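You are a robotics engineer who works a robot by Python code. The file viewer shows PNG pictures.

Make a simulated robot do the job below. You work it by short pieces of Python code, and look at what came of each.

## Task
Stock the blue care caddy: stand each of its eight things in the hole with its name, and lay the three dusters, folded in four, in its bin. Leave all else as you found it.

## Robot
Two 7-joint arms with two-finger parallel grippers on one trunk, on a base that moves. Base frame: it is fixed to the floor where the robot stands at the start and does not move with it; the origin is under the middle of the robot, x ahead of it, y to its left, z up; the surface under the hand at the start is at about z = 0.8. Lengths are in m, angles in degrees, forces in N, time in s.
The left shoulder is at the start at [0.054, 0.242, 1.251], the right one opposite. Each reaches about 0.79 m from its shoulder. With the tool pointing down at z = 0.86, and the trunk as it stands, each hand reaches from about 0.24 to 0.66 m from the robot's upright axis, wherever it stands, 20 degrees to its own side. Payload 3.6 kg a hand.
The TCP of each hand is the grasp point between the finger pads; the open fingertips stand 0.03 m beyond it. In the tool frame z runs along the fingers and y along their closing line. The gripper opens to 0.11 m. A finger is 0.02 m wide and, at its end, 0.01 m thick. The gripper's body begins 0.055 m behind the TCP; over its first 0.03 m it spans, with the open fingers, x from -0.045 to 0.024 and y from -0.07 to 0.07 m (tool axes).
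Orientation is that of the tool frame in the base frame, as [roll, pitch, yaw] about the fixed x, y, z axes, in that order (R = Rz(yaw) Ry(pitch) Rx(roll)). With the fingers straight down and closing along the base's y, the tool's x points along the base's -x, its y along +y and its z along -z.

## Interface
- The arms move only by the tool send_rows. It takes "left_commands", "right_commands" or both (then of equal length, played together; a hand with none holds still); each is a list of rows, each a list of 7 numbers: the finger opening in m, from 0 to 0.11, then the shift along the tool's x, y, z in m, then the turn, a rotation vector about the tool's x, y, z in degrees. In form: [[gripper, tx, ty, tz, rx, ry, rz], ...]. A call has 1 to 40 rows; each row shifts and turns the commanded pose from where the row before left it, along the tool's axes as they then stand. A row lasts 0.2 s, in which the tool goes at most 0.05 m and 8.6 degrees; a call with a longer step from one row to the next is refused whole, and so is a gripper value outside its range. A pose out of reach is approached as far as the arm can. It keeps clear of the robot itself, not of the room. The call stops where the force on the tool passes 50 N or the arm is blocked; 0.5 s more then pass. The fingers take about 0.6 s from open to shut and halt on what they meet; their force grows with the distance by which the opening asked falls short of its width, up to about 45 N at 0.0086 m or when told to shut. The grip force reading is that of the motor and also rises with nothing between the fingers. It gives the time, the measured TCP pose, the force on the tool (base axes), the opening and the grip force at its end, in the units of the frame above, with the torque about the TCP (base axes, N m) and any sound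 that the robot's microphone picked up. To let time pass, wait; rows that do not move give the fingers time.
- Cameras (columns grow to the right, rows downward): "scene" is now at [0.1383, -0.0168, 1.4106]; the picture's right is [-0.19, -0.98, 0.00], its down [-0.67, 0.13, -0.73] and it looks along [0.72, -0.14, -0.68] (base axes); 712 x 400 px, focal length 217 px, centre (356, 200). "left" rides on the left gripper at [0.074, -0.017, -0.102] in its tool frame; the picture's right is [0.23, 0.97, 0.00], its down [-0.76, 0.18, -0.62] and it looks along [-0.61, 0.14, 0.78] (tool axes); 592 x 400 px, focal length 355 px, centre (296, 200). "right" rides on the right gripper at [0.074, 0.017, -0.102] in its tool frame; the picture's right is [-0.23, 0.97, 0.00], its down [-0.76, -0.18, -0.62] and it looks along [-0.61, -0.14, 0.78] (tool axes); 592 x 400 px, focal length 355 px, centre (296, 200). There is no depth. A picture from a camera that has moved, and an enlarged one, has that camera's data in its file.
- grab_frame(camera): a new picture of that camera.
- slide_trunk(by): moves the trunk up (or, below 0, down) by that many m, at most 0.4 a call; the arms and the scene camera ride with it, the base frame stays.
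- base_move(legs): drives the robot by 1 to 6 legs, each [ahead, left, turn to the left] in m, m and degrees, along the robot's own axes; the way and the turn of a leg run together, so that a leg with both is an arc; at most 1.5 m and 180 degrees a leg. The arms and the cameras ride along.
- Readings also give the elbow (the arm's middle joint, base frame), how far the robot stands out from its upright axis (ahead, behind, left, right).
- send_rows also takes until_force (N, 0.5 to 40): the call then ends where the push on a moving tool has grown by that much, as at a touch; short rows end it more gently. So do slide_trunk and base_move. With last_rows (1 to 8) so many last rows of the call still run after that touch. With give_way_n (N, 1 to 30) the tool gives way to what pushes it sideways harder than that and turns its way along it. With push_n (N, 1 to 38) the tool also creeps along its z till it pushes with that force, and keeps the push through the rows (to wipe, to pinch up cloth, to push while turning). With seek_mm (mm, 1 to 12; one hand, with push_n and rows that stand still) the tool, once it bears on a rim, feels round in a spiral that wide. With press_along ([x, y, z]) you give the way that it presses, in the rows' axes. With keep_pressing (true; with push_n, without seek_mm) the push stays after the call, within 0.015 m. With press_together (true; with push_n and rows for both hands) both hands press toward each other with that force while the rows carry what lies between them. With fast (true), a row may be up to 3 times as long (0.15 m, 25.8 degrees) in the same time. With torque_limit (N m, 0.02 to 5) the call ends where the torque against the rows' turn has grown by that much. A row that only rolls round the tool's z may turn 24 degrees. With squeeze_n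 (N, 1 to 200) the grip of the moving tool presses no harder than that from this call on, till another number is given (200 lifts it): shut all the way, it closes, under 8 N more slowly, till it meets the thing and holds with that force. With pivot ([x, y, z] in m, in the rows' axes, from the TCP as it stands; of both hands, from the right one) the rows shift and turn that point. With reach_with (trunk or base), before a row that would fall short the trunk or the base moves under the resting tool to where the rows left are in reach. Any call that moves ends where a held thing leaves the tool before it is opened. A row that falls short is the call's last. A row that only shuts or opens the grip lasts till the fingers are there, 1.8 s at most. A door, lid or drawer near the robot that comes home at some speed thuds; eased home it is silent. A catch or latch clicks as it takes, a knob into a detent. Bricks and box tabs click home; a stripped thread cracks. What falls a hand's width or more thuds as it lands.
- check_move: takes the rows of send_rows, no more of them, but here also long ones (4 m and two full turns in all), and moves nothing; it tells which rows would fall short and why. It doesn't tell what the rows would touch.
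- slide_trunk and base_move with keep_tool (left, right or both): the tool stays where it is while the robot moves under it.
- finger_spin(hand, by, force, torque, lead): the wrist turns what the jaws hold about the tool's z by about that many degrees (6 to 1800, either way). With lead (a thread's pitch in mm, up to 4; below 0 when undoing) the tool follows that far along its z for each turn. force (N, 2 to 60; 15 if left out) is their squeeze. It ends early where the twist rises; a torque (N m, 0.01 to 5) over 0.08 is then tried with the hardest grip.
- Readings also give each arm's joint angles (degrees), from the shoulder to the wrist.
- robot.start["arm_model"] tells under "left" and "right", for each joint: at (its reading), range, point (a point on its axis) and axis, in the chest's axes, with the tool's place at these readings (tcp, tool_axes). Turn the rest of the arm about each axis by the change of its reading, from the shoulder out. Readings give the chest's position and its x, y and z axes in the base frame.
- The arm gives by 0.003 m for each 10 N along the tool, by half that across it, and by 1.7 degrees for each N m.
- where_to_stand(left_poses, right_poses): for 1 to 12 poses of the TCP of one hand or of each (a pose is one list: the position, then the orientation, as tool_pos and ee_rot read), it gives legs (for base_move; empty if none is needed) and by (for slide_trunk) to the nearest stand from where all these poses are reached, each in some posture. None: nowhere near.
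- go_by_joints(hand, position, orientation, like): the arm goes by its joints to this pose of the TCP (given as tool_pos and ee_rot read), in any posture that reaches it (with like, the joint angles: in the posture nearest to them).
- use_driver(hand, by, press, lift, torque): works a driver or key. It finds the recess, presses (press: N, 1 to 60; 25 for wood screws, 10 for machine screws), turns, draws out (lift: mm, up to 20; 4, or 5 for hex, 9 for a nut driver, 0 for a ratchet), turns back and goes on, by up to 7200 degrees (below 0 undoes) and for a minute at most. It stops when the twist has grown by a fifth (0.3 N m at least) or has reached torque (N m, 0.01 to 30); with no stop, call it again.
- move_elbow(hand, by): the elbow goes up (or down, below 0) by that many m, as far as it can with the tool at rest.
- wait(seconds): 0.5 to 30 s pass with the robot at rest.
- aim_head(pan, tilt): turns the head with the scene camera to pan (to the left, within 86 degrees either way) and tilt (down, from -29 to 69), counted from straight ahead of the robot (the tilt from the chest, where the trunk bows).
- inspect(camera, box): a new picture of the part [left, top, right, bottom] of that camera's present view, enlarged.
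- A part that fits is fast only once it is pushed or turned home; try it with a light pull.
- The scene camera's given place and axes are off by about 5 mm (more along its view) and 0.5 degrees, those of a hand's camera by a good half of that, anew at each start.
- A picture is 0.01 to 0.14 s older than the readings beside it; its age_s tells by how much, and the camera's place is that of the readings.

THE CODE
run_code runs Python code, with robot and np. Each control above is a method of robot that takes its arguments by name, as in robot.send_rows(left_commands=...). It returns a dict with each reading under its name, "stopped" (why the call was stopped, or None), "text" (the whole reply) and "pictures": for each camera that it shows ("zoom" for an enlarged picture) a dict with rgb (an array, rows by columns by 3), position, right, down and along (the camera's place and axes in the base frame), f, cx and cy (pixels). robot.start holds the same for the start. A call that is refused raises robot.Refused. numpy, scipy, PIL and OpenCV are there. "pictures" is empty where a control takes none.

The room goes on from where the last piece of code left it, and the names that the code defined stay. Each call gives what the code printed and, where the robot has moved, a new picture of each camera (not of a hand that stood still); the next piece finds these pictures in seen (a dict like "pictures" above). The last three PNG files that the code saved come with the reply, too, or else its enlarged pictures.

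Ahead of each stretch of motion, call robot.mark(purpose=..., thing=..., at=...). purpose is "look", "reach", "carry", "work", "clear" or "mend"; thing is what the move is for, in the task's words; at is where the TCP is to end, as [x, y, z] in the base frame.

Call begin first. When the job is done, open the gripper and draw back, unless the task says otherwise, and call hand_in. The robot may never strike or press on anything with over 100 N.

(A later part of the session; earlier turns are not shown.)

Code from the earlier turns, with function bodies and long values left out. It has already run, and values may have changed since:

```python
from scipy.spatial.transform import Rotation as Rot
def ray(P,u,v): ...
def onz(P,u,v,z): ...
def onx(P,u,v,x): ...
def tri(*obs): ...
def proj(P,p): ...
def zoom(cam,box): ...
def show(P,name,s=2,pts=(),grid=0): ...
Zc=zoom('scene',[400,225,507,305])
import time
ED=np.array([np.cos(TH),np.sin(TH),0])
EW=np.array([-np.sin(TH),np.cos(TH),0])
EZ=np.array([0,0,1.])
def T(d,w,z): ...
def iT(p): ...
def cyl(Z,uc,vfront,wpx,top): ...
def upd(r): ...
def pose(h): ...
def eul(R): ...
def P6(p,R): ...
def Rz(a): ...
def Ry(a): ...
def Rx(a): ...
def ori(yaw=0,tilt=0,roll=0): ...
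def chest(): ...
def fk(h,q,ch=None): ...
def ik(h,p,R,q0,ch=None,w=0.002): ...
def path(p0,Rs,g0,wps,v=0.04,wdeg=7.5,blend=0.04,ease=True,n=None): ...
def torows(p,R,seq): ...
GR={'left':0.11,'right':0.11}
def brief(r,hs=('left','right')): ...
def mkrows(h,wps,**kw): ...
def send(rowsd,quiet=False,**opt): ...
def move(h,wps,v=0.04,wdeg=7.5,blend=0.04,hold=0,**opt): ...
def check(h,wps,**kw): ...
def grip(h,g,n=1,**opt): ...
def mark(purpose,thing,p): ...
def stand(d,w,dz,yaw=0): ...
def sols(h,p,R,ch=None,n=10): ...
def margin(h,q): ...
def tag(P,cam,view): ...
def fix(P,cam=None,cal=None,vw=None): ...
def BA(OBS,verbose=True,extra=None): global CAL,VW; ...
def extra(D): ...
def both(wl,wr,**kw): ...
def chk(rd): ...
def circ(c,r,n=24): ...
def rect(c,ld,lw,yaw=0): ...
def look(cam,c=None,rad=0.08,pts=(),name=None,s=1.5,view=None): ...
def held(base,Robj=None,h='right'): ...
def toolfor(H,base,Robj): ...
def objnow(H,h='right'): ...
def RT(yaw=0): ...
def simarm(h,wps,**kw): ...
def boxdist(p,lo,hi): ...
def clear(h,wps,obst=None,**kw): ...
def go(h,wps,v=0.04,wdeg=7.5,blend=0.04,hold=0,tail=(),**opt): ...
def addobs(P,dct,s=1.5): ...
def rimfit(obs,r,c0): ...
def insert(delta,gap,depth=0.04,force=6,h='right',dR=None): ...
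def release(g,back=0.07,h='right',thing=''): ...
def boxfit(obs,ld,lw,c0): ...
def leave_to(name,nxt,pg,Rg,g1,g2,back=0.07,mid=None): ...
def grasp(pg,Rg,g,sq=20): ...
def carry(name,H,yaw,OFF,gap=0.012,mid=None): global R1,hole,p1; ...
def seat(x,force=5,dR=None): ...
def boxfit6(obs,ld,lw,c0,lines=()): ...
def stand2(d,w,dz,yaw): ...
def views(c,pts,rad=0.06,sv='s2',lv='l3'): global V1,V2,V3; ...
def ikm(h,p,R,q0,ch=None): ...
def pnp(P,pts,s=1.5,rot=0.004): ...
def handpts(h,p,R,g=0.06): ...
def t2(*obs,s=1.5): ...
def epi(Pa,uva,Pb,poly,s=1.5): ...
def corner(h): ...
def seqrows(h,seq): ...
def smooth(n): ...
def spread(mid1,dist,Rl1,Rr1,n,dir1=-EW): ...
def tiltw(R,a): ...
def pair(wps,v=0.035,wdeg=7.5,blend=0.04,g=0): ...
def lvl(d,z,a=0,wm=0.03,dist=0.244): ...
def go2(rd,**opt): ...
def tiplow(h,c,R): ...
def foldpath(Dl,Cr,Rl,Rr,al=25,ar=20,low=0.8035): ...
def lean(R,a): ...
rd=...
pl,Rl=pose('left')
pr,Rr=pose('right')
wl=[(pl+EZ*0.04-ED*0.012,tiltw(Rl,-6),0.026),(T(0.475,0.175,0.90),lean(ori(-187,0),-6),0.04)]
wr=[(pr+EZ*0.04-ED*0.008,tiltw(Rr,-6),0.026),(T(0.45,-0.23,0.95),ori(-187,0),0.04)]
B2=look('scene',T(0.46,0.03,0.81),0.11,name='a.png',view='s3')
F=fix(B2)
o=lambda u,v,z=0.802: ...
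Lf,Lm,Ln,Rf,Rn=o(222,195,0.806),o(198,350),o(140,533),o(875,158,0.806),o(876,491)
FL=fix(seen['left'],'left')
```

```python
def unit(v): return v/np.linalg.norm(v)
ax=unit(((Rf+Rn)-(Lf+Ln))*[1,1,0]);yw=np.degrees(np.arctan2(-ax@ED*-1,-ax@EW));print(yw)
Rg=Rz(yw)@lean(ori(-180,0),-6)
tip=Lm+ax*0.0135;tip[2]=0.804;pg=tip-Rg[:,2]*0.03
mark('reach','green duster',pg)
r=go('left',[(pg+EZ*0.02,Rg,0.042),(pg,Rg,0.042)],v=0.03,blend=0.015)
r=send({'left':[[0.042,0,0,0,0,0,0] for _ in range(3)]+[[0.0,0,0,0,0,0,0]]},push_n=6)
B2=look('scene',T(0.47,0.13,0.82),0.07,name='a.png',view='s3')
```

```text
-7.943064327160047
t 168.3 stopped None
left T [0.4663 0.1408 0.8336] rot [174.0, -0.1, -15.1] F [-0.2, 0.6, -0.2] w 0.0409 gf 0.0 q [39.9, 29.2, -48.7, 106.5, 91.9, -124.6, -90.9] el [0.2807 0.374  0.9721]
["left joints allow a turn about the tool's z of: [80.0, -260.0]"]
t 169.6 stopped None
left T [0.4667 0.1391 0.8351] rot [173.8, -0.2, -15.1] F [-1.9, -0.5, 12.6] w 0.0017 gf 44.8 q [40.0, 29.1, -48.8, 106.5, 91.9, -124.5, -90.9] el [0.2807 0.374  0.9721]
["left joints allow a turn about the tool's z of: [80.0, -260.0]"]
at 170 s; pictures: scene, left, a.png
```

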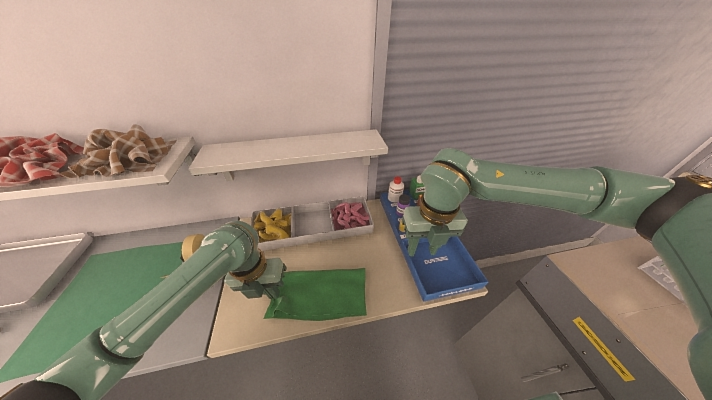

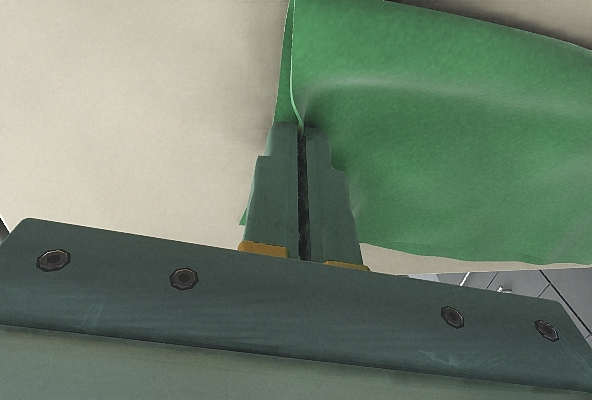

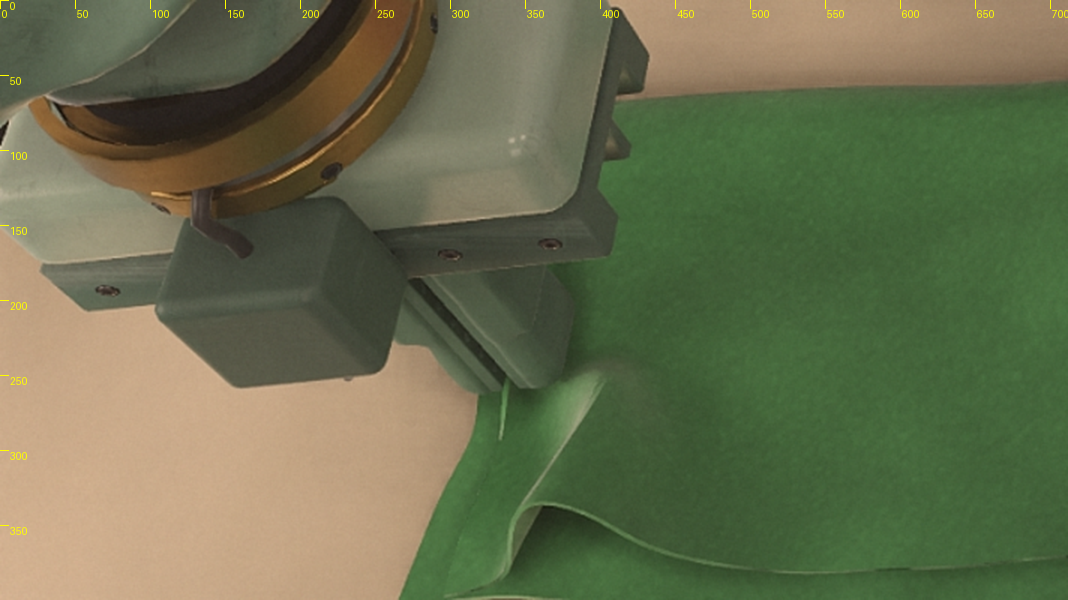

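```python
GR['left']=0
p,R=pose('left');mark('mend','green duster',p-ax*0.012)
r=send({'left':torows(p,R,[(p+EZ*0.005,R,0),(p+EZ*0.005-ax*0.011,R,0),(p+EZ*0.005-ax*0.011,R,0.016)])},quiet=True)
sp=unit((Lf-Rf)*[1,1,0]);nn=np.cross(sp,EZ)
Rg=ori(-90-7.7,0);tip=Rf+sp*0.05-nn*0.011;tip[2]=0.806;pg=tip-Rg[:,2]*0.03;print(iT(nn),iT(pg))
p,R=pose('left')
wl=[(p+EZ*0.04-ax*0.005,R,0.02),(pg+EZ*0.06+sp*0.03,Rg,0.042),(pg+EZ*0.03,Rg,0.042)]
wr=[(T(0.45,-0.26,0.965),ori(-130,-20),0.05),(T(0.45,-0.21,0.955),ori(-90,-70),0.06)]
rd=both(wl,wr,v=0.044,wdeg=8.2,blend=0.025);chk(rd);clear('right',wr);print(len(rd['left']))
B2=look('scene',T(0.46,0.03,0.81),0.11,name='a.png',view='s3')
```

```text
[ 0.991  -0.1337  0.    ] [ 0.489 -0.055  0.836]
every row is in reach
18 rows {'shelf': (0.123, 'row', 0, 'pt', 15), 'tshelf': (0.48, 'row', 0, 'pt', 7), 'wall': (0.214, 'row', 0, 'pt', 15), 'tray': (0.169, 'row', 15, 'pt', 17), 'items': (0.126, 'row', 17, 'pt', 4), 'front': (0.078, 'row', 17, 'pt', 4), 'table': (0.124, 'row', 0, 'pt', 17), 'brush': (0.072, 'row', 17, 'pt', 5)} ikerr 0.0 minmargin 15 end q [  75.   70.  -97.  105.  -36.   56. -120.]
17
at 170 s; pictures: scene, left, a.png
```

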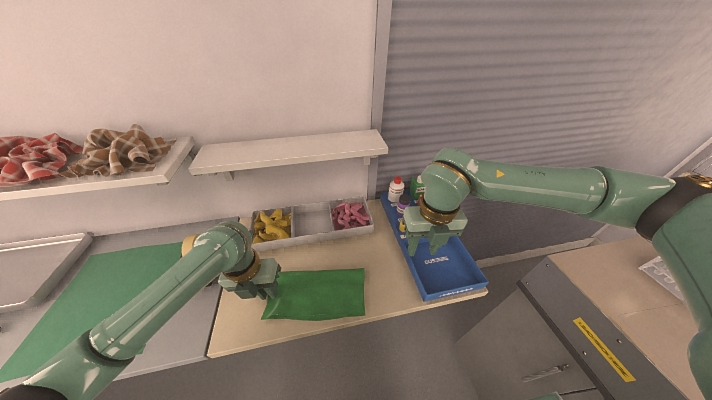

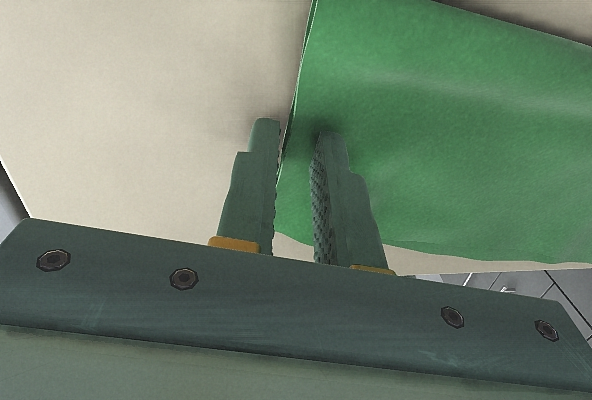

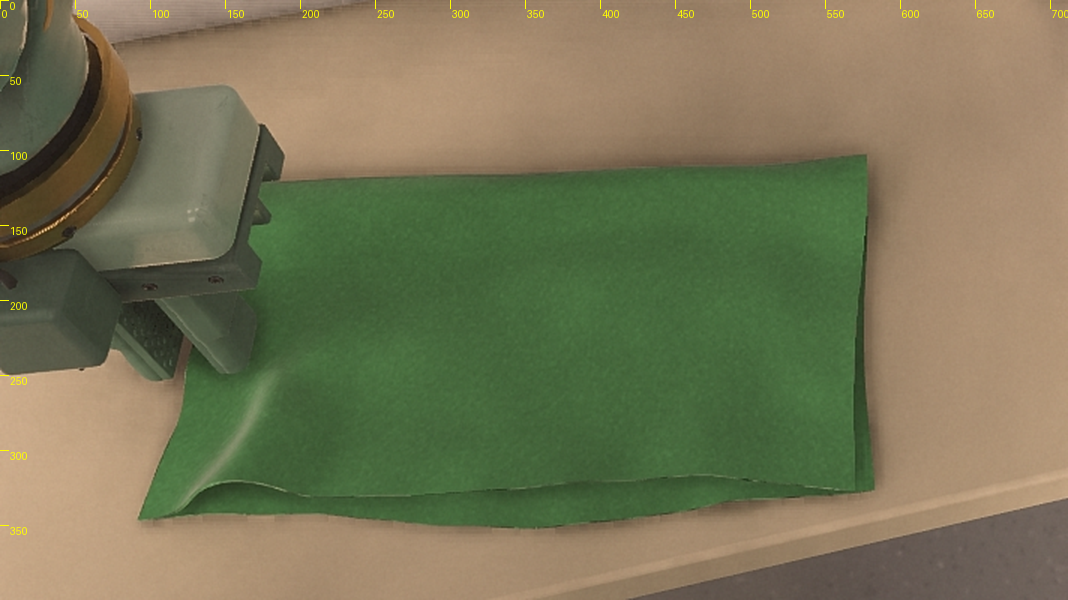

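```python
mark('reach','green duster',pg)
pg=pg+sp*0.002
r=go2(rd)
B2=look('scene',T(0.48,-0.05,0.82),0.08,name='a.png',view='s3')
```

```text
t 174.4 stopped None
left T [ 0.4903 -0.0551  0.8656] rot [-180.0, -0.2, 75.3] F [-0.3, 0.6, -0.1] w 0.0426 gf 0.1 q [62.0, -1.2, -70.3, 78.7, 93.6, -124.0, 15.8] el [0.3717 0.2069 1.0268]
right T [ 0.4505 -0.2095  0.9548] rot [179.9, -69.7, 83.0] F [0.2, -0.1, 0.1] w 0.0597 gf 0.1 q [57.5, 70.2, -74.7, 105.5, -46.7, 58.9, -113.1] el [ 0.2157 -0.5256  1.1201]
["left joints allow a turn about the tool's z of: [180.0, -160.0]", "right joints allow a turn about the tool's z of: [310.0, -60.0]"]
at 174 s; pictures: scene, right, left, a.png
```

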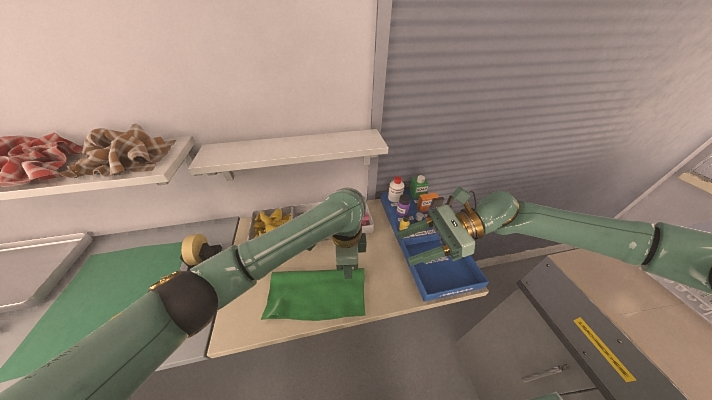

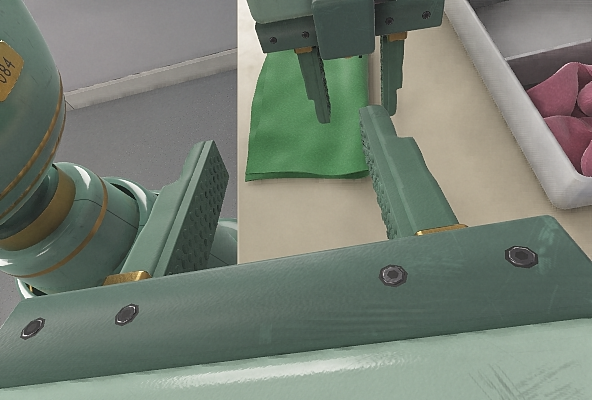

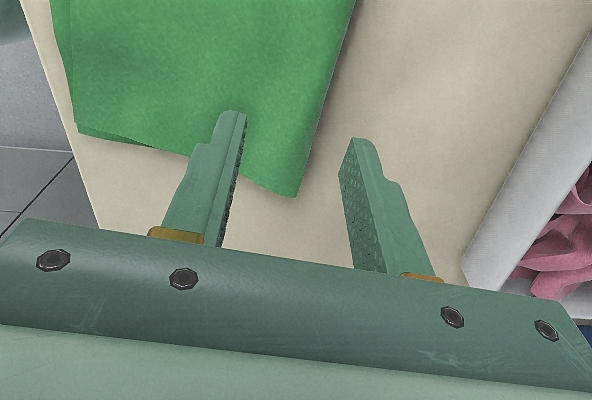

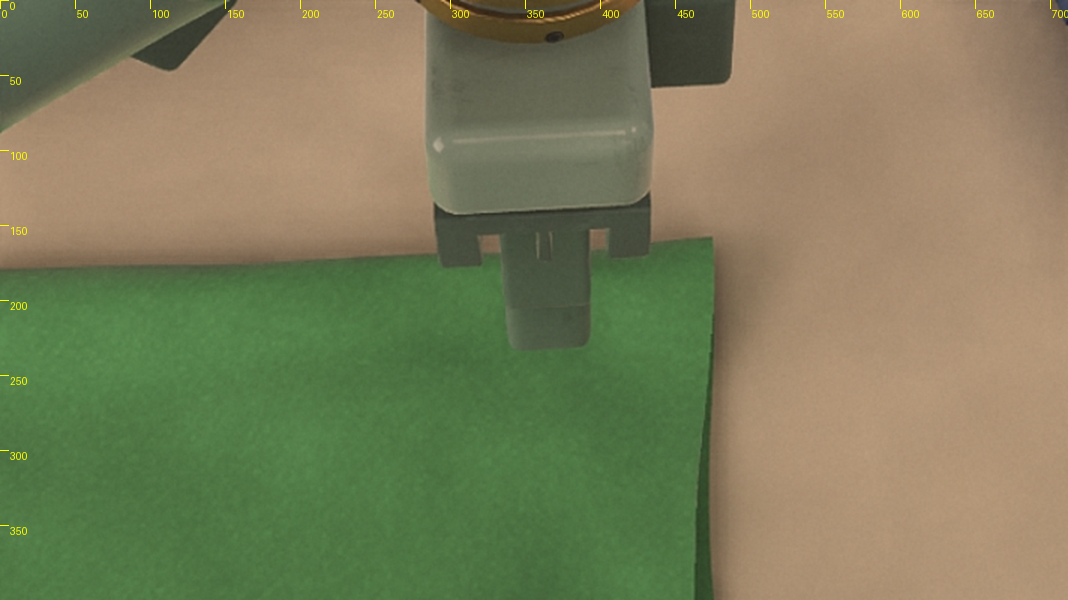

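```python
pg=T(0.490,-0.053,0.836)
r=go('left',[(pg,Rg,0.042)],v=0.025)
r=send({'left':[[0.042,0,0,0,0,0,0] for _ in range(2)]+[[0.0,0,0,0,0,0,0]]},push_n=3)
B2=look('scene',T(0.48,-0.05,0.82),0.08,name='a.png',view='s3');B1=look('right',T(0.48,-0.07,0.81),0.06,name='b.png')
```

```text
t 175.9 stopped None
left T [ 0.4899 -0.0528  0.8368] rot [-180.0, -0.2, 75.3] F [-0.3, 0.3, -0.4] w 0.0426 gf 0.0 q [59.2, -1.2, -70.7, 76.2, 88.0, -119.3, 11.1] el [0.3625 0.2068 1.0142]
["left joints allow a turn about the tool's z of: [180.0, -160.0]"]
t 177.7 stopped None
left T [ 0.4895 -0.0535  0.8328] rot [-179.9, -0.2, 75.6] F [-0.3, 1.0, 2.4] w 0.002 gf 44.7 q [58.9, -1.5, -70.8, 75.4, 87.4, -118.6, 10.5] el [0.3617 0.2055 1.013 ]
["left joints allow a turn about the tool's z of: [180.0, -160.0]"]
at 178 s; pictures: scene, left, a.png, b.png
```

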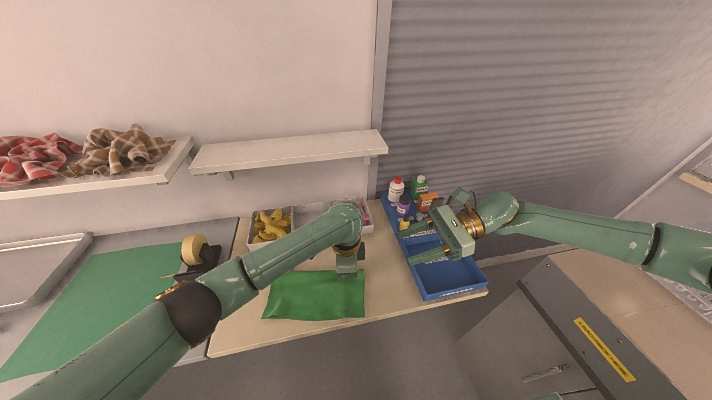

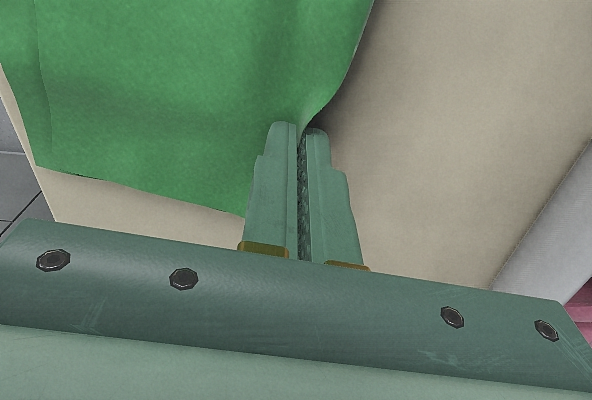

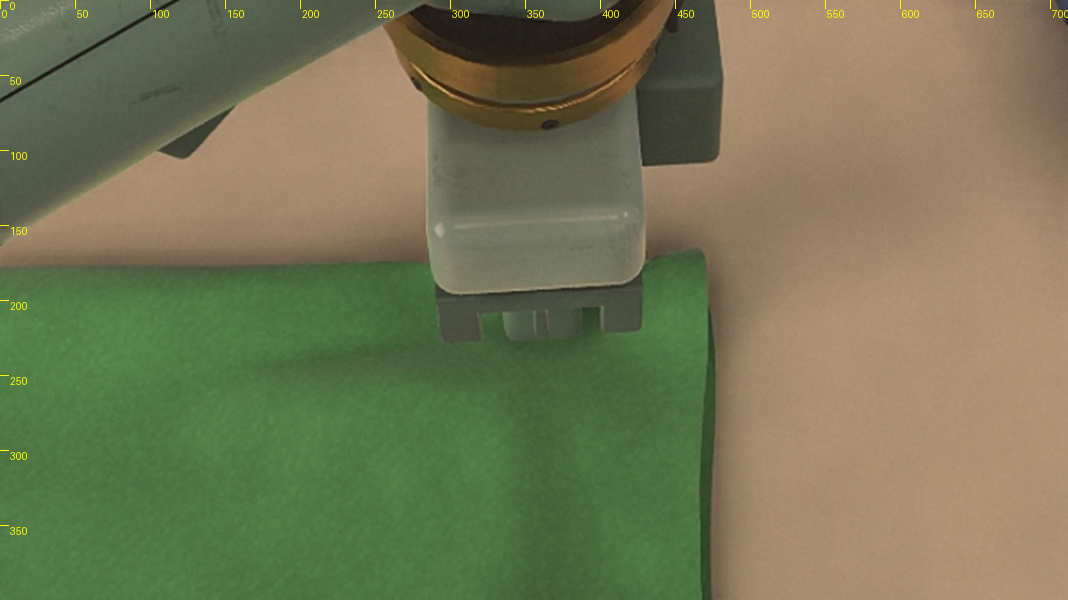

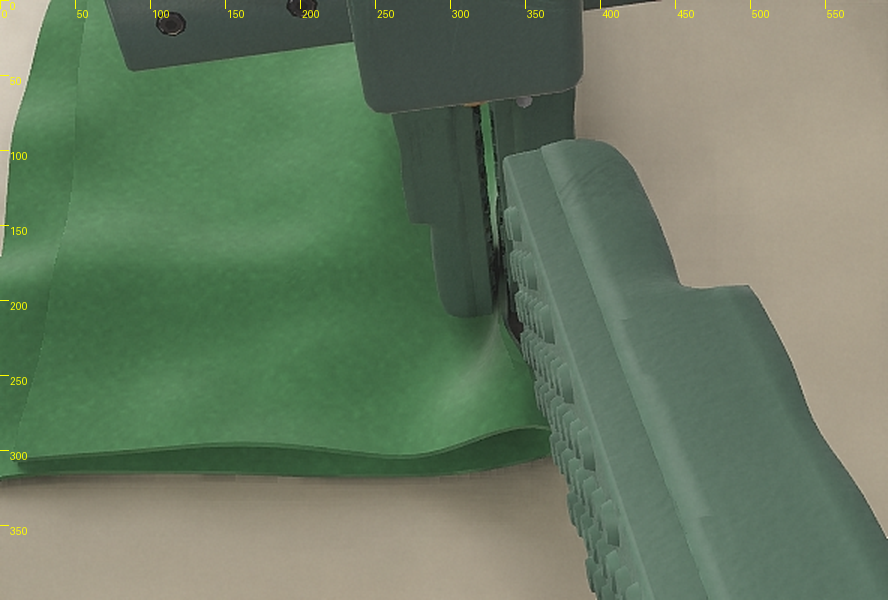

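```python
GR['left']=0
p,R=pose('left');pe=T(0.45,-0.02,1.01);mark('work','green duster',pe)
r=go('left',[(T(0.465,-0.04,0.90),R,0),(pe,R,0)],v=0.026)
B2=look('scene',T(0.45,0.0,0.9),0.13,name='a.png',view='s3');B1=look('right',T(0.45,-0.05,0.9),0.1,name='b.png')
```

```text
t 179.9 stopped None
left T [ 0.45   -0.019   1.0082] rot [-180.0, -0.2, 75.6] F [-0.3, 0.4, -0.6] w 0.002 gf 44.8 q [83.3, 8.7, -74.9, 101.3, 127.3, -133.3, 41.1] el [0.4174 0.26   1.129 ]
["left joints allow a turn about the tool's z of: [230.0, -190.0]"]
at 181 s; pictures: scene, left, a.png, b.png
```

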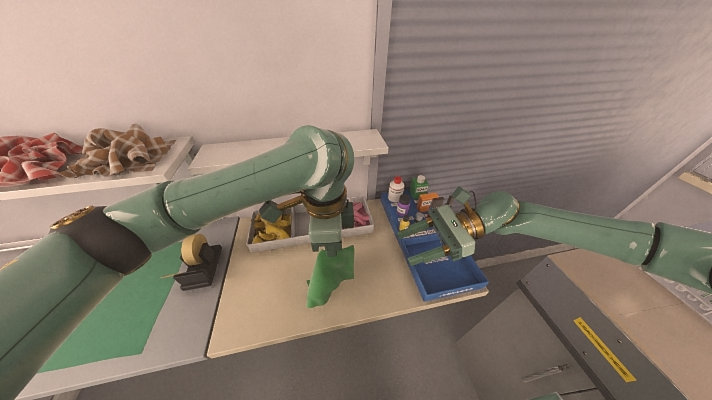

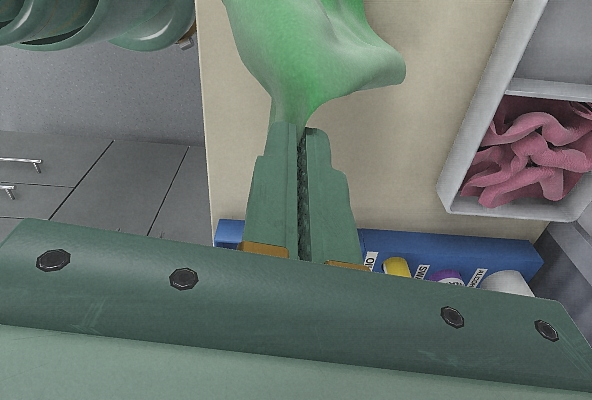

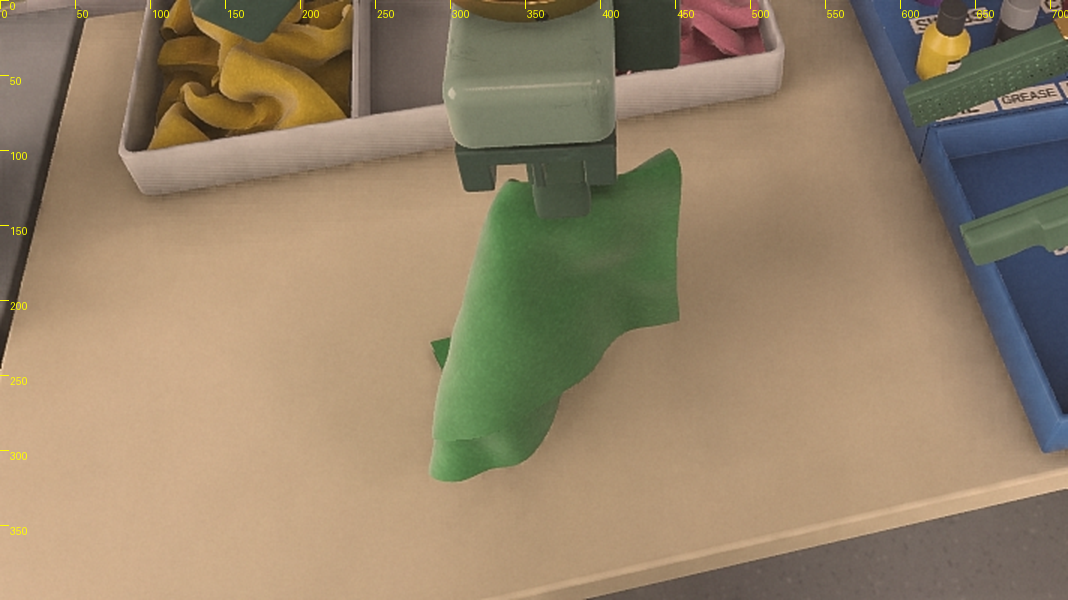

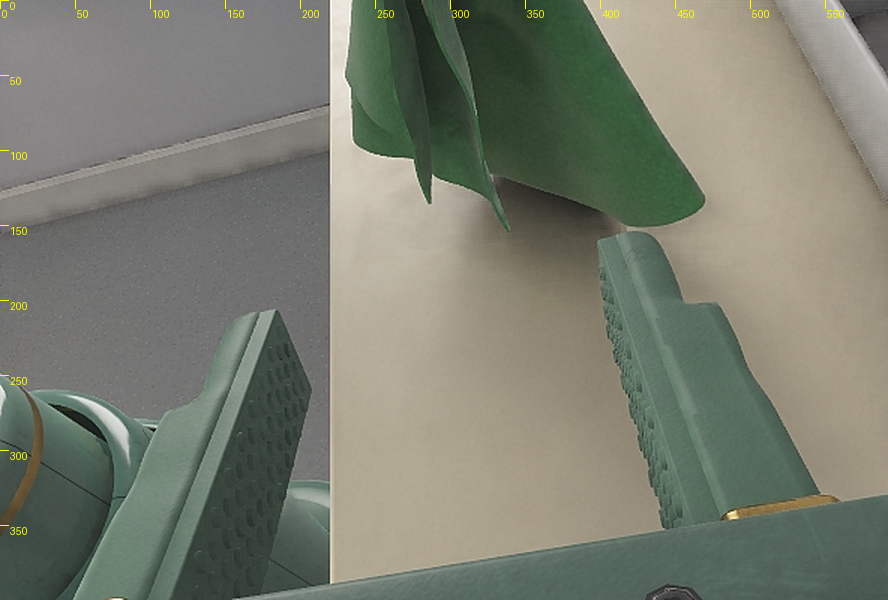

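```python
Bt=t2((B2,679,320),(B1,430,203))
m1=epi(B2,(678,240),B1,[(430,203),(425,130),(410,60),(405,0)])
F=fix(B2);o,d=ray(F,678/1.5,155/1.5)
for t in np.arange(0.47,0.52,0.01):print(iT(o+d*t),np.linalg.norm(o+d*t-Bt).round(3))
o,d=ray(fix(B1),509/1.5,232/1.5)
for t in np.arange(0.27,0.33,0.01):print('low',iT(o+d*t))
```

```text
[ 0.4392 -0.0637  0.8758] [0.0013, 0.0013]
[ 0.4466 -0.0643  0.9331] 0.0 [409.  46.]
[ 0.4615 -0.0673  0.9723] 0.099
[ 0.4672 -0.0683  0.9641] 0.093
[ 0.4728 -0.0694  0.9559] 0.087
[ 0.4785 -0.0704  0.9478] 0.082
[ 0.4842 -0.0715  0.9396] 0.078
[ 0.4898 -0.0725  0.9314] 0.076
low [ 0.464  -0.0873  0.876 ]
low [ 0.4637 -0.0801  0.869 ]
low [ 0.4634 -0.073   0.8621]
low [ 0.4631 -0.0658  0.8551]
low [ 0.4628 -0.0586  0.8482]
low [ 0.4625 -0.0514  0.8413]
at 181 s; pictures: none, as the robot has not moved
```

```python
Rg=ori(-90,-90);pg=T(0.454,-0.069,0.924)
mark('reach','green duster',pg)
r=go('right',[(pg-Rg[:,2]*0.06,Rg,0.05),(pg,Rg,0.046)],v=0.035)
B1=look('right',None,name='a.png')
B2=look('scene',T(0.45,-0.04,0.92),0.09,name='b.png',view='s3')
```

```text
t 182.6 stopped None
right T [ 0.4531 -0.0692  0.9244] rot [-31.9, -89.6, -65.1] F [0.3, 0.1, -0.1] w 0.0455 gf 0.0 q [45.3, 47.0, -71.3, 97.6, -31.6, 49.9, -127.5] el [ 0.2601 -0.4518  1.021 ]
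["right joints allow a turn about the tool's z of: [360.0, -60.0]"]
at 183 s; pictures: scene, right, a.png, b.png
```

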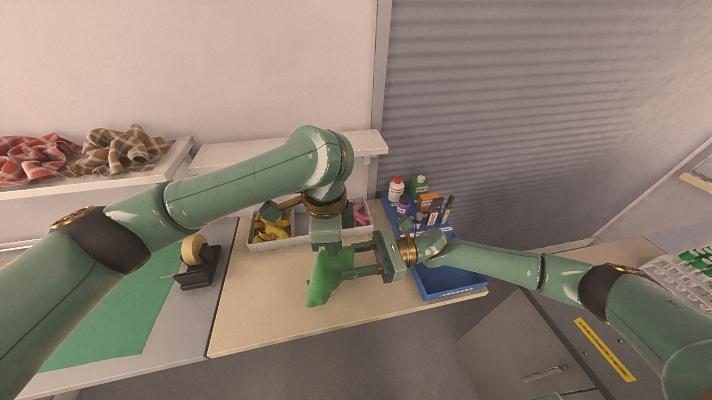

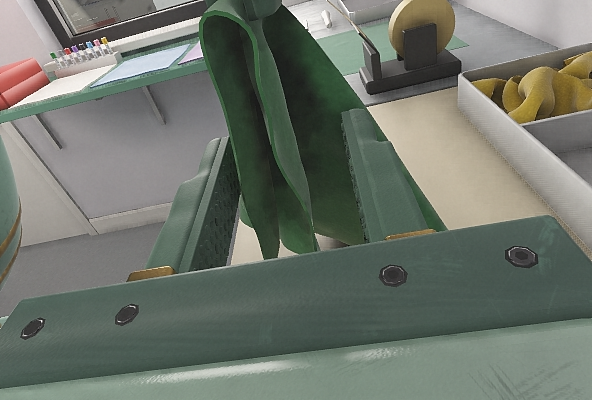

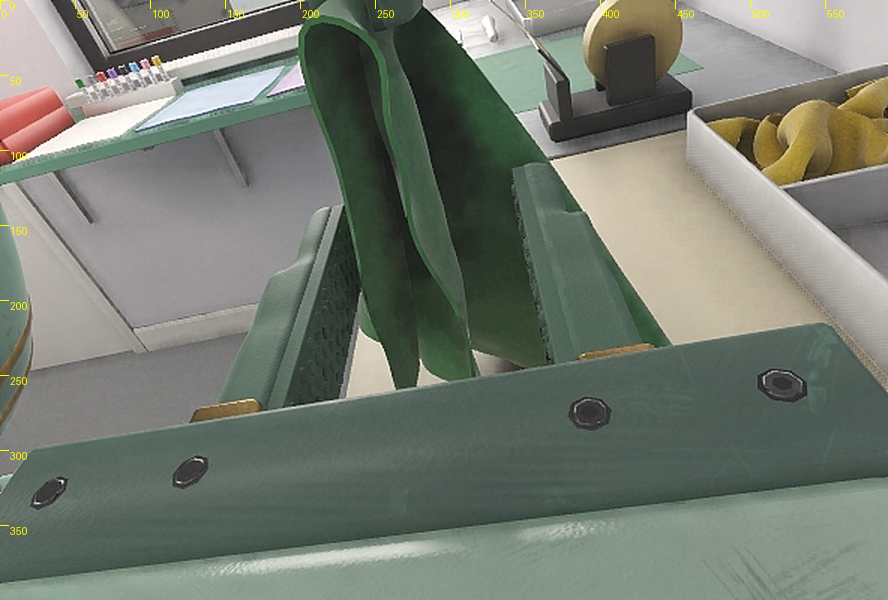

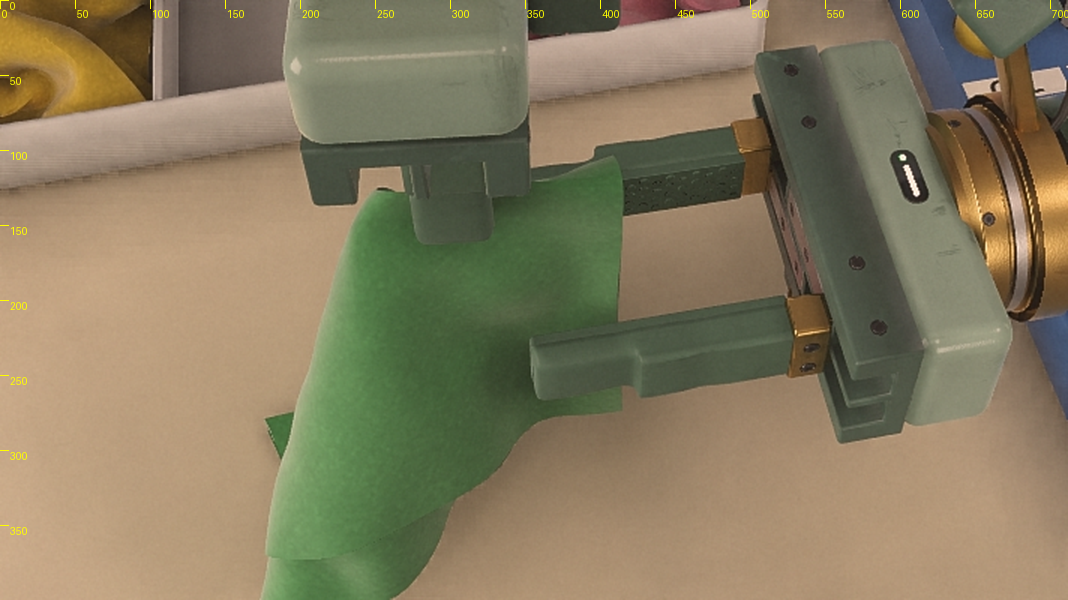

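```python
r=grip('right',0.0,squeeze_n=200)
F=fix(Zc)
print('rim outer',[iT(onz(F,u,v,0.833)) for u,v in [(165,68),(420,53),(556,299),(247,322)]])
print('rim inner',[iT(onz(F,u,v,0.833)) for u,v in [(173,72),(412,58),(543,295),(258,317)]])
print('floor',[iT(onz(F,u,v,0.801)) for u,v in [(186,100),(402,85)]])
K=look('scene',T(0.47,-0.315,0.82),0.11,name='a.png',view='s3')
```

```text
t 183.4 stopped None
right T [ 0.4532 -0.0695  0.9246] rot [-40.7, -89.6, -56.4] F [0.2, 0.5, -0.1] w 0.0026 gf 45.1 q [45.4, 47.1, -71.3, 97.6, -31.6, 49.9, -127.4] el [ 0.2591 -0.452   1.021 ]
["right joints allow a turn about the tool's z of: [360.0, -60.0]"]
rim outer [array([ 0.5485, -0.2262,  0.833 ]), array([ 0.5488, -0.3979,  0.833 ]), array([ 0.3807, -0.3983,  0.833 ]), array([ 0.38 , -0.225,  0.833])]
rim inner [array([ 0.545 , -0.2306,  0.833 ]), array([ 0.5452, -0.3908,  0.833 ]), array([ 0.3834, -0.3924,  0.833 ]), array([ 0.3823, -0.2318,  0.833 ])]
floor [array([ 0.5446, -0.2457,  0.801 ]), array([ 0.5465, -0.3957,  0.801 ])]
at 184 s; pictures: scene, right, a.png
```

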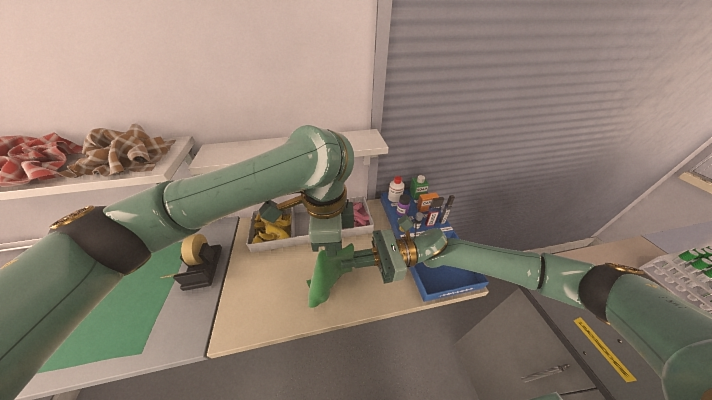

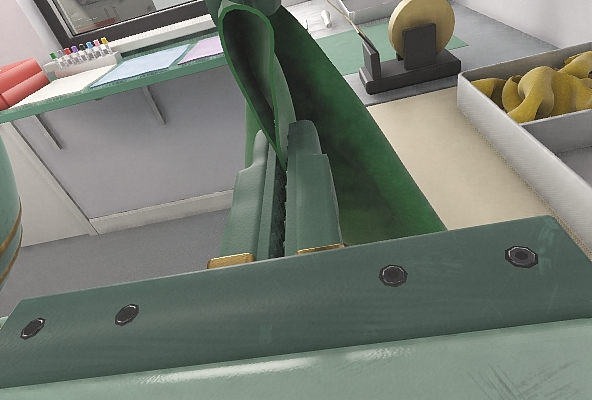

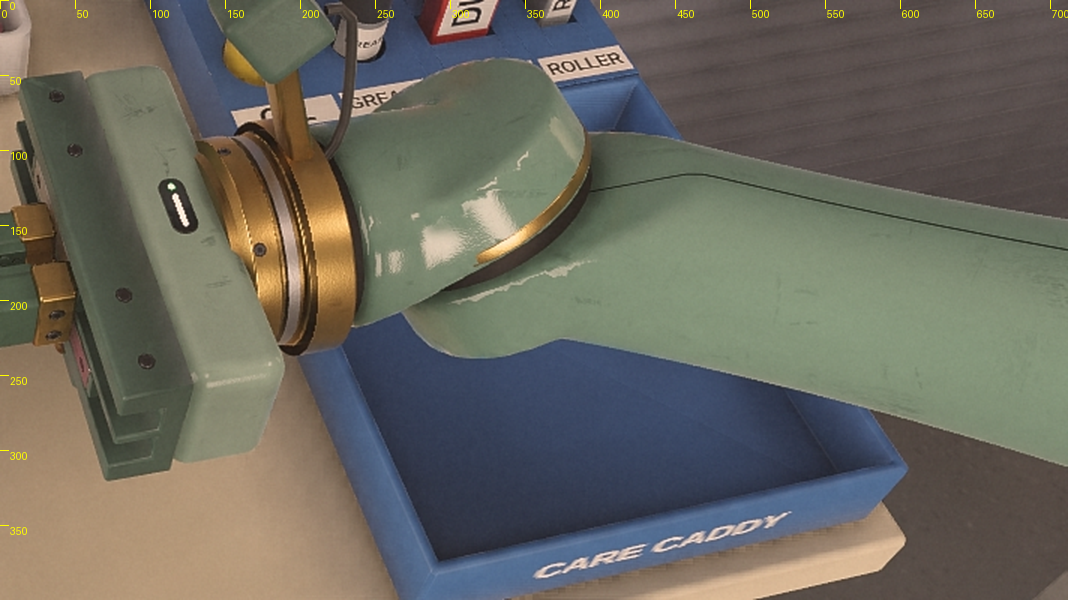

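```python
GR['right']=0
pl,Rl=pose('left');pr,Rr=pose('right')
wl=[(pl+EZ*0.05+EW*0.03,Rl,0.025),(T(0.47,0.17,1.08),ori(-60,15),0.05)]
wr=[(pr+EZ*0.04-EW*0.02,Rr,0),(T(0.46,-0.12,1.06),ori(-100,-30),0),(T(0.465,-0.16,1.085),ori(-180,0),0)]
GR['left']=0.025
rl=mkrows('left',wl,v=0.044,wdeg=8.2);rr=[[0.,0,0,0,0,0,0]]+mkrows('right',wr,v=0.04,wdeg=8.2)
while len(rl)<len(rr):rl.append([rl[-1][0],0,0,0,0,0,0])
rd={'left':rl,'right':rr};chk(rd);print(len(rr))
c=robot.check_move(left_commands=rl,right_commands=rr)['text']
if 'every row' in c:
    mark('clear','green duster',wl[-1][0]);grip('left',0.022,quiet=True);mark('carry','green duster',wr[-1][0]);r=send(rd)
    time.sleep(0.8)
    B2=look('scene',T(0.465,-0.16,0.95),0.17,name='a.png',view='s3');B3=look('left',T(0.465,-0.16,0.93),0.15,name='b.png')
```

```text
every row is in reach
21
t 188.9 stopped None
left T [0.4708 0.1705 1.0797] rot [-179.9, 14.9, 112.7] F [-0.4, 0.5, -0.2] w 0.0512 gf 0.1 q [81.4, 47.9, -57.5, 122.4, 130.2, -121.5, 52.6] el [0.3358 0.4562 1.152 ]
right T [ 0.4647 -0.159   1.0849] rot [179.7, -0.2, -7.0] F [0.2, 0.3, -0.3] w 0.0026 gf 44.9 q [132.8, 36.8, -118.0, 115.4, -93.0, 88.7, 42.3] el [ 0.3344 -0.4084  1.3421]
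["left joints allow a turn about the tool's z of: [250.0, -130.0]", "right joints allow a turn about the tool's z of: [130.0, -210.0]"]
at 190 s; pictures: scene, right, left, a.png, b.png
```

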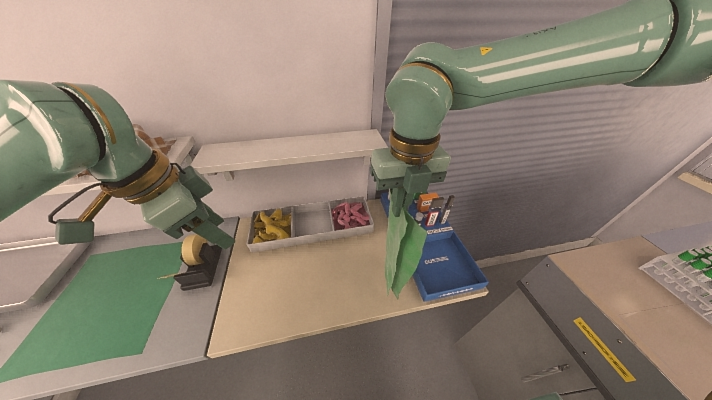

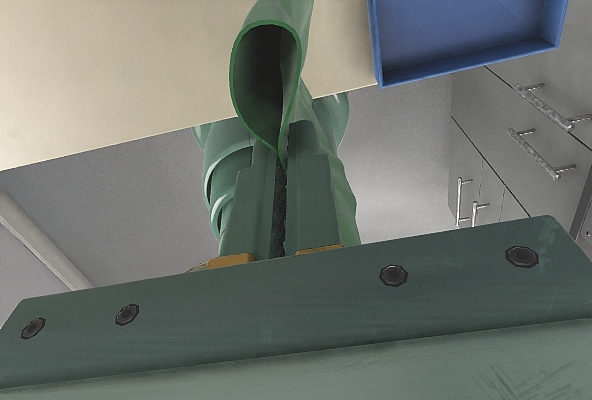

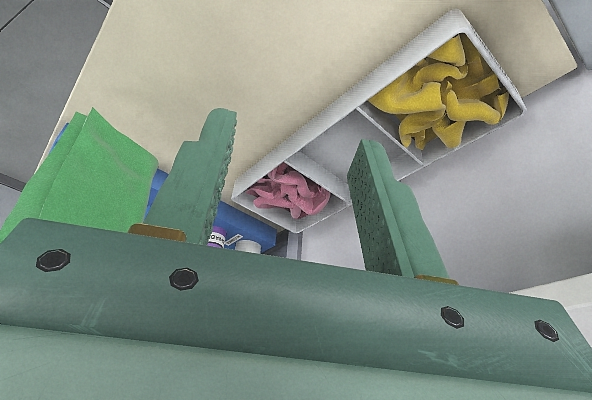

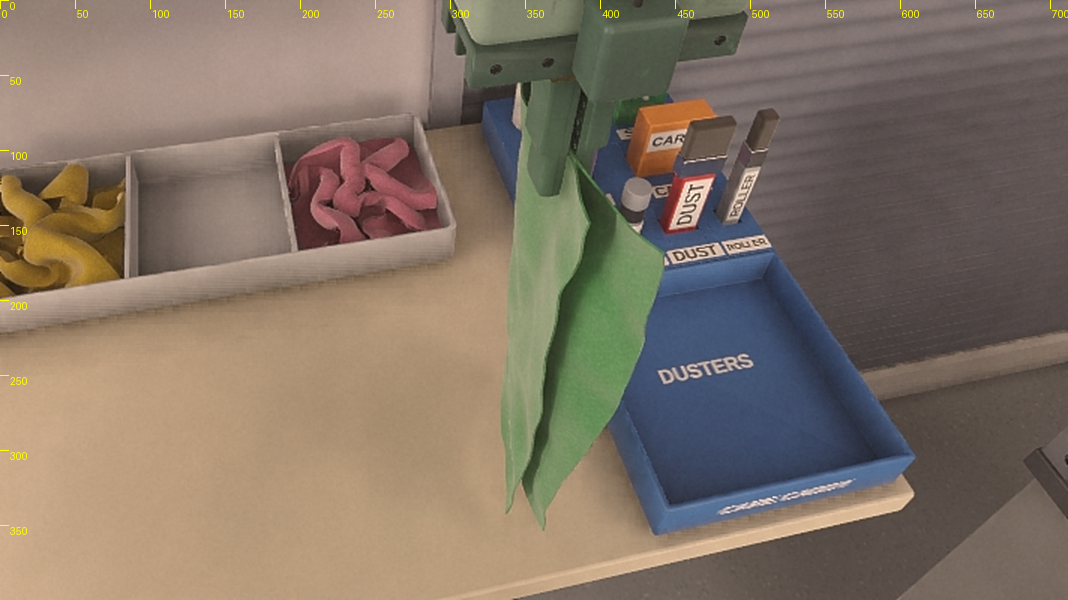

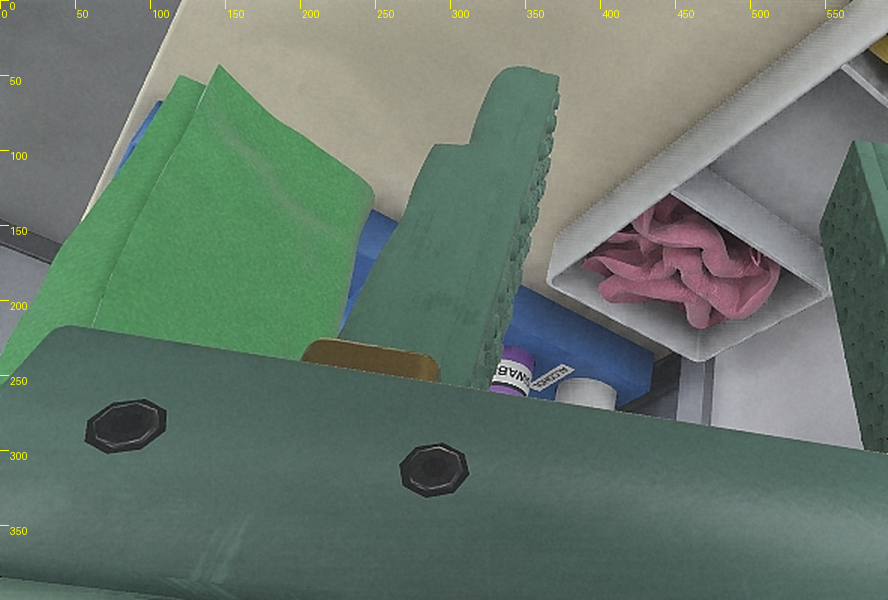

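```python
a=t2((B2,508,514),(B3,219,65));b_=t2((B2,544,529),(B3,180,75))
FL=fix(B3);o,d=ray(FL,373/1.5,190/1.5);t=(-0.155-o@EW)/(d@EW);print('fold corner',iT(o+d*t))
F=fix(B2);o,d=ray(F,664/1.5,256/1.5)
for z in(1.05,1.07):print('top flap',iT(o+d*(z-o[2])/d[2]))
```

```text
[ 0.3961 -0.1353  0.8315] [0.0009, 0.0009]
[ 0.383  -0.1533  0.8345] [0.0002, 0.0002]
fold corner [ 0.4914 -0.155   0.84  ]
top flap [ 0.4094 -0.1895  1.05  ]
top flap [ 0.3954 -0.1784  1.07  ]
at 190 s; pictures: none, as the robot has not moved
```

```python
Rb0=ori(-180,0)
wr=[(T(0.483,-0.195,1.062),tiltw(Rb0,3),0),(T(0.483,-0.30,1.02),lean(tiltw(Rb0,3),8),0),(T(0.478,-0.395,0.935),lean(tiltw(Rb0,2),15),0)]
clear('right',wr)
mark('carry','green duster',wr[-1][0])
r=go('right',wr,v=0.024)
B2=look('scene',T(0.465,-0.30,0.85),0.13,name='a.png',view='s3');B1=look('right',None,name='b.png')
```

```text
9 rows {'shelf': (0.122, 'row', 1, 'pt', 15), 'tshelf': (0.414, 'row', 0, 'pt', 6), 'wall': (0.184, 'row', 1, 'pt', 15), 'tray': (0.215, 'row', 3, 'pt', 18), 'items': (0.132, 'row', 8, 'pt', 15), 'front': (0.089, 'row', 8, 'pt', 18), 'table': (0.102, 'row', 8, 'pt', 17), 'brush': (0.088, 'row', 5, 'pt', 19)} ikerr 0.0 minmargin 27 end q [ 104.   76. -113.  102. -100.   78.   -1.]
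t 193.5 stopped None
right T [ 0.4785 -0.3945  0.9337] rot [-164.8, -2.0, -7.4] F [0.4, 0.4, -0.2] w 0.0026 gf 45.0 q [114.2, 75.0, -124.9, 102.6, -96.2, 73.9, -0.1] el [ 0.2139 -0.5369  1.2129]
["right joints allow a turn about the tool's z of: [170.0, -170.0]"]
at 194 s; pictures: scene, right, a.png, b.png
```

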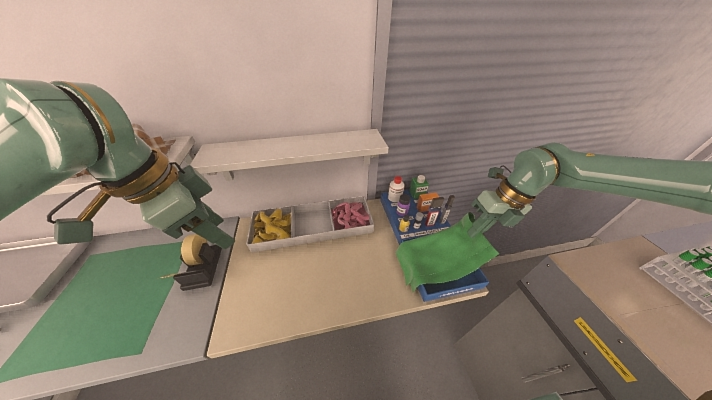

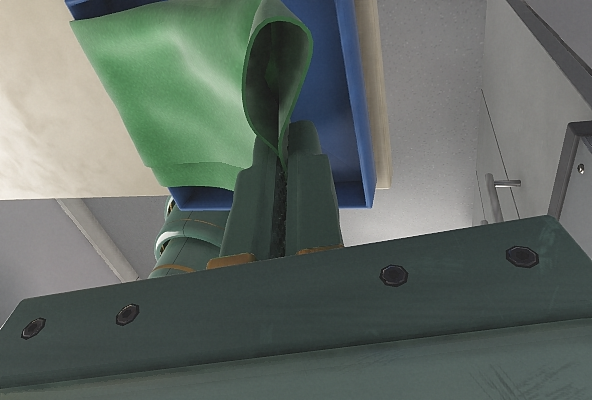

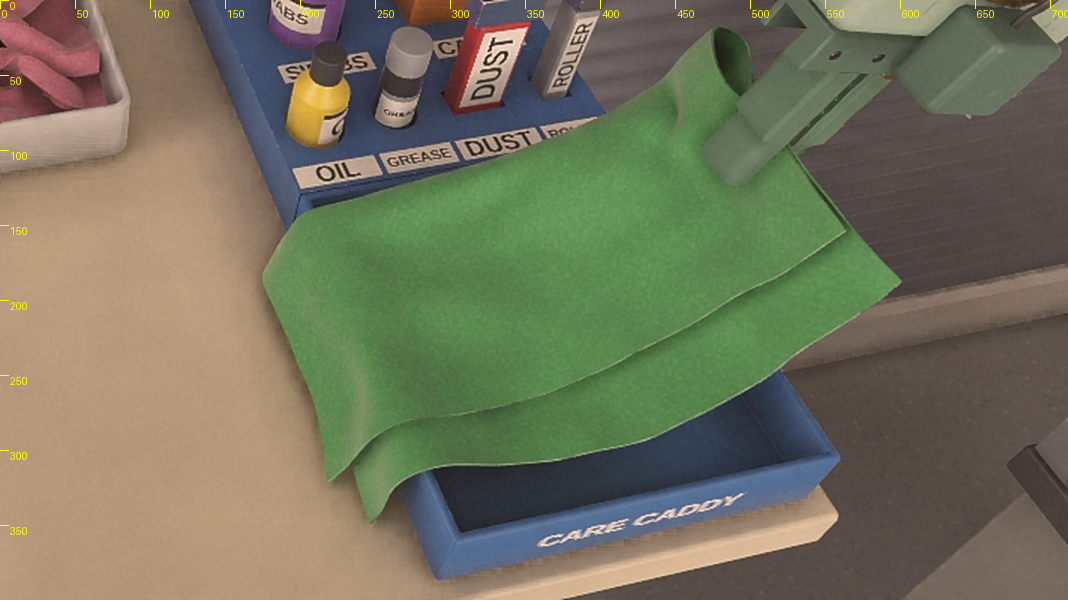

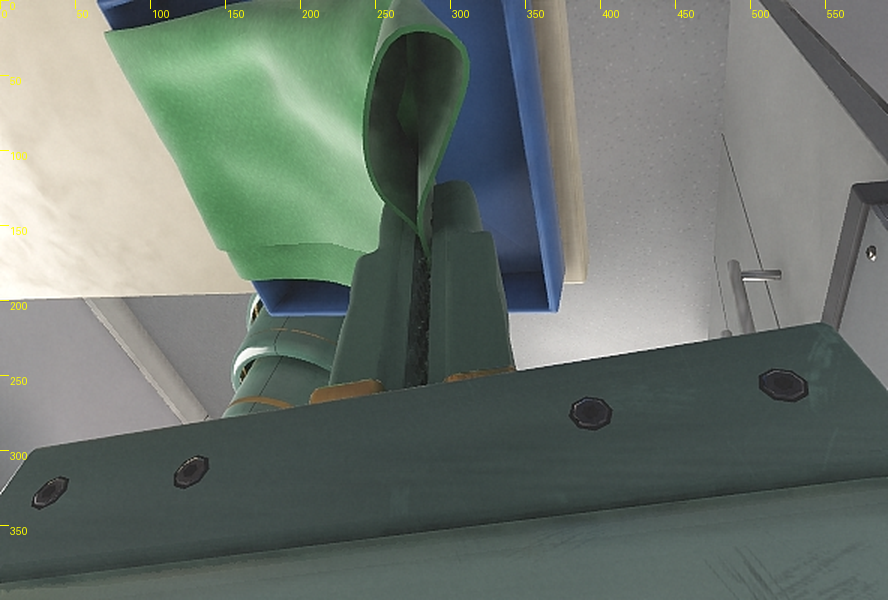

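```python
print(iT(pose('right')[0]), iT(pose('left')[0]), GR)
P=look('scene',T(0.465,-0.31,0.85),0.2,[], 'sc.png', view='s3') if False else None
```

```text
[ 0.4785 -0.3945  0.9337] [0.471  0.1704 1.0796] {'left': 0.05, 'right': 0.0}
at 194 s; pictures: none, as the robot has not moved
```

```python
P0=look('scene',None,name='s0.png',view='s3')
binpts=[T(0.388,-0.236,0.833),T(0.543,-0.236,0.833),T(0.543,-0.39,0.833),T(0.388,-0.39,0.833)]
Ps=look('scene',T(0.465,-0.31,0.85),0.17,binpts,'s1.png',view='s3')
Pr=look('right',None,pts=binpts,name='r1.png')
```

```text
at 194 s; pictures: s0.png, s1.png, r1.png
```

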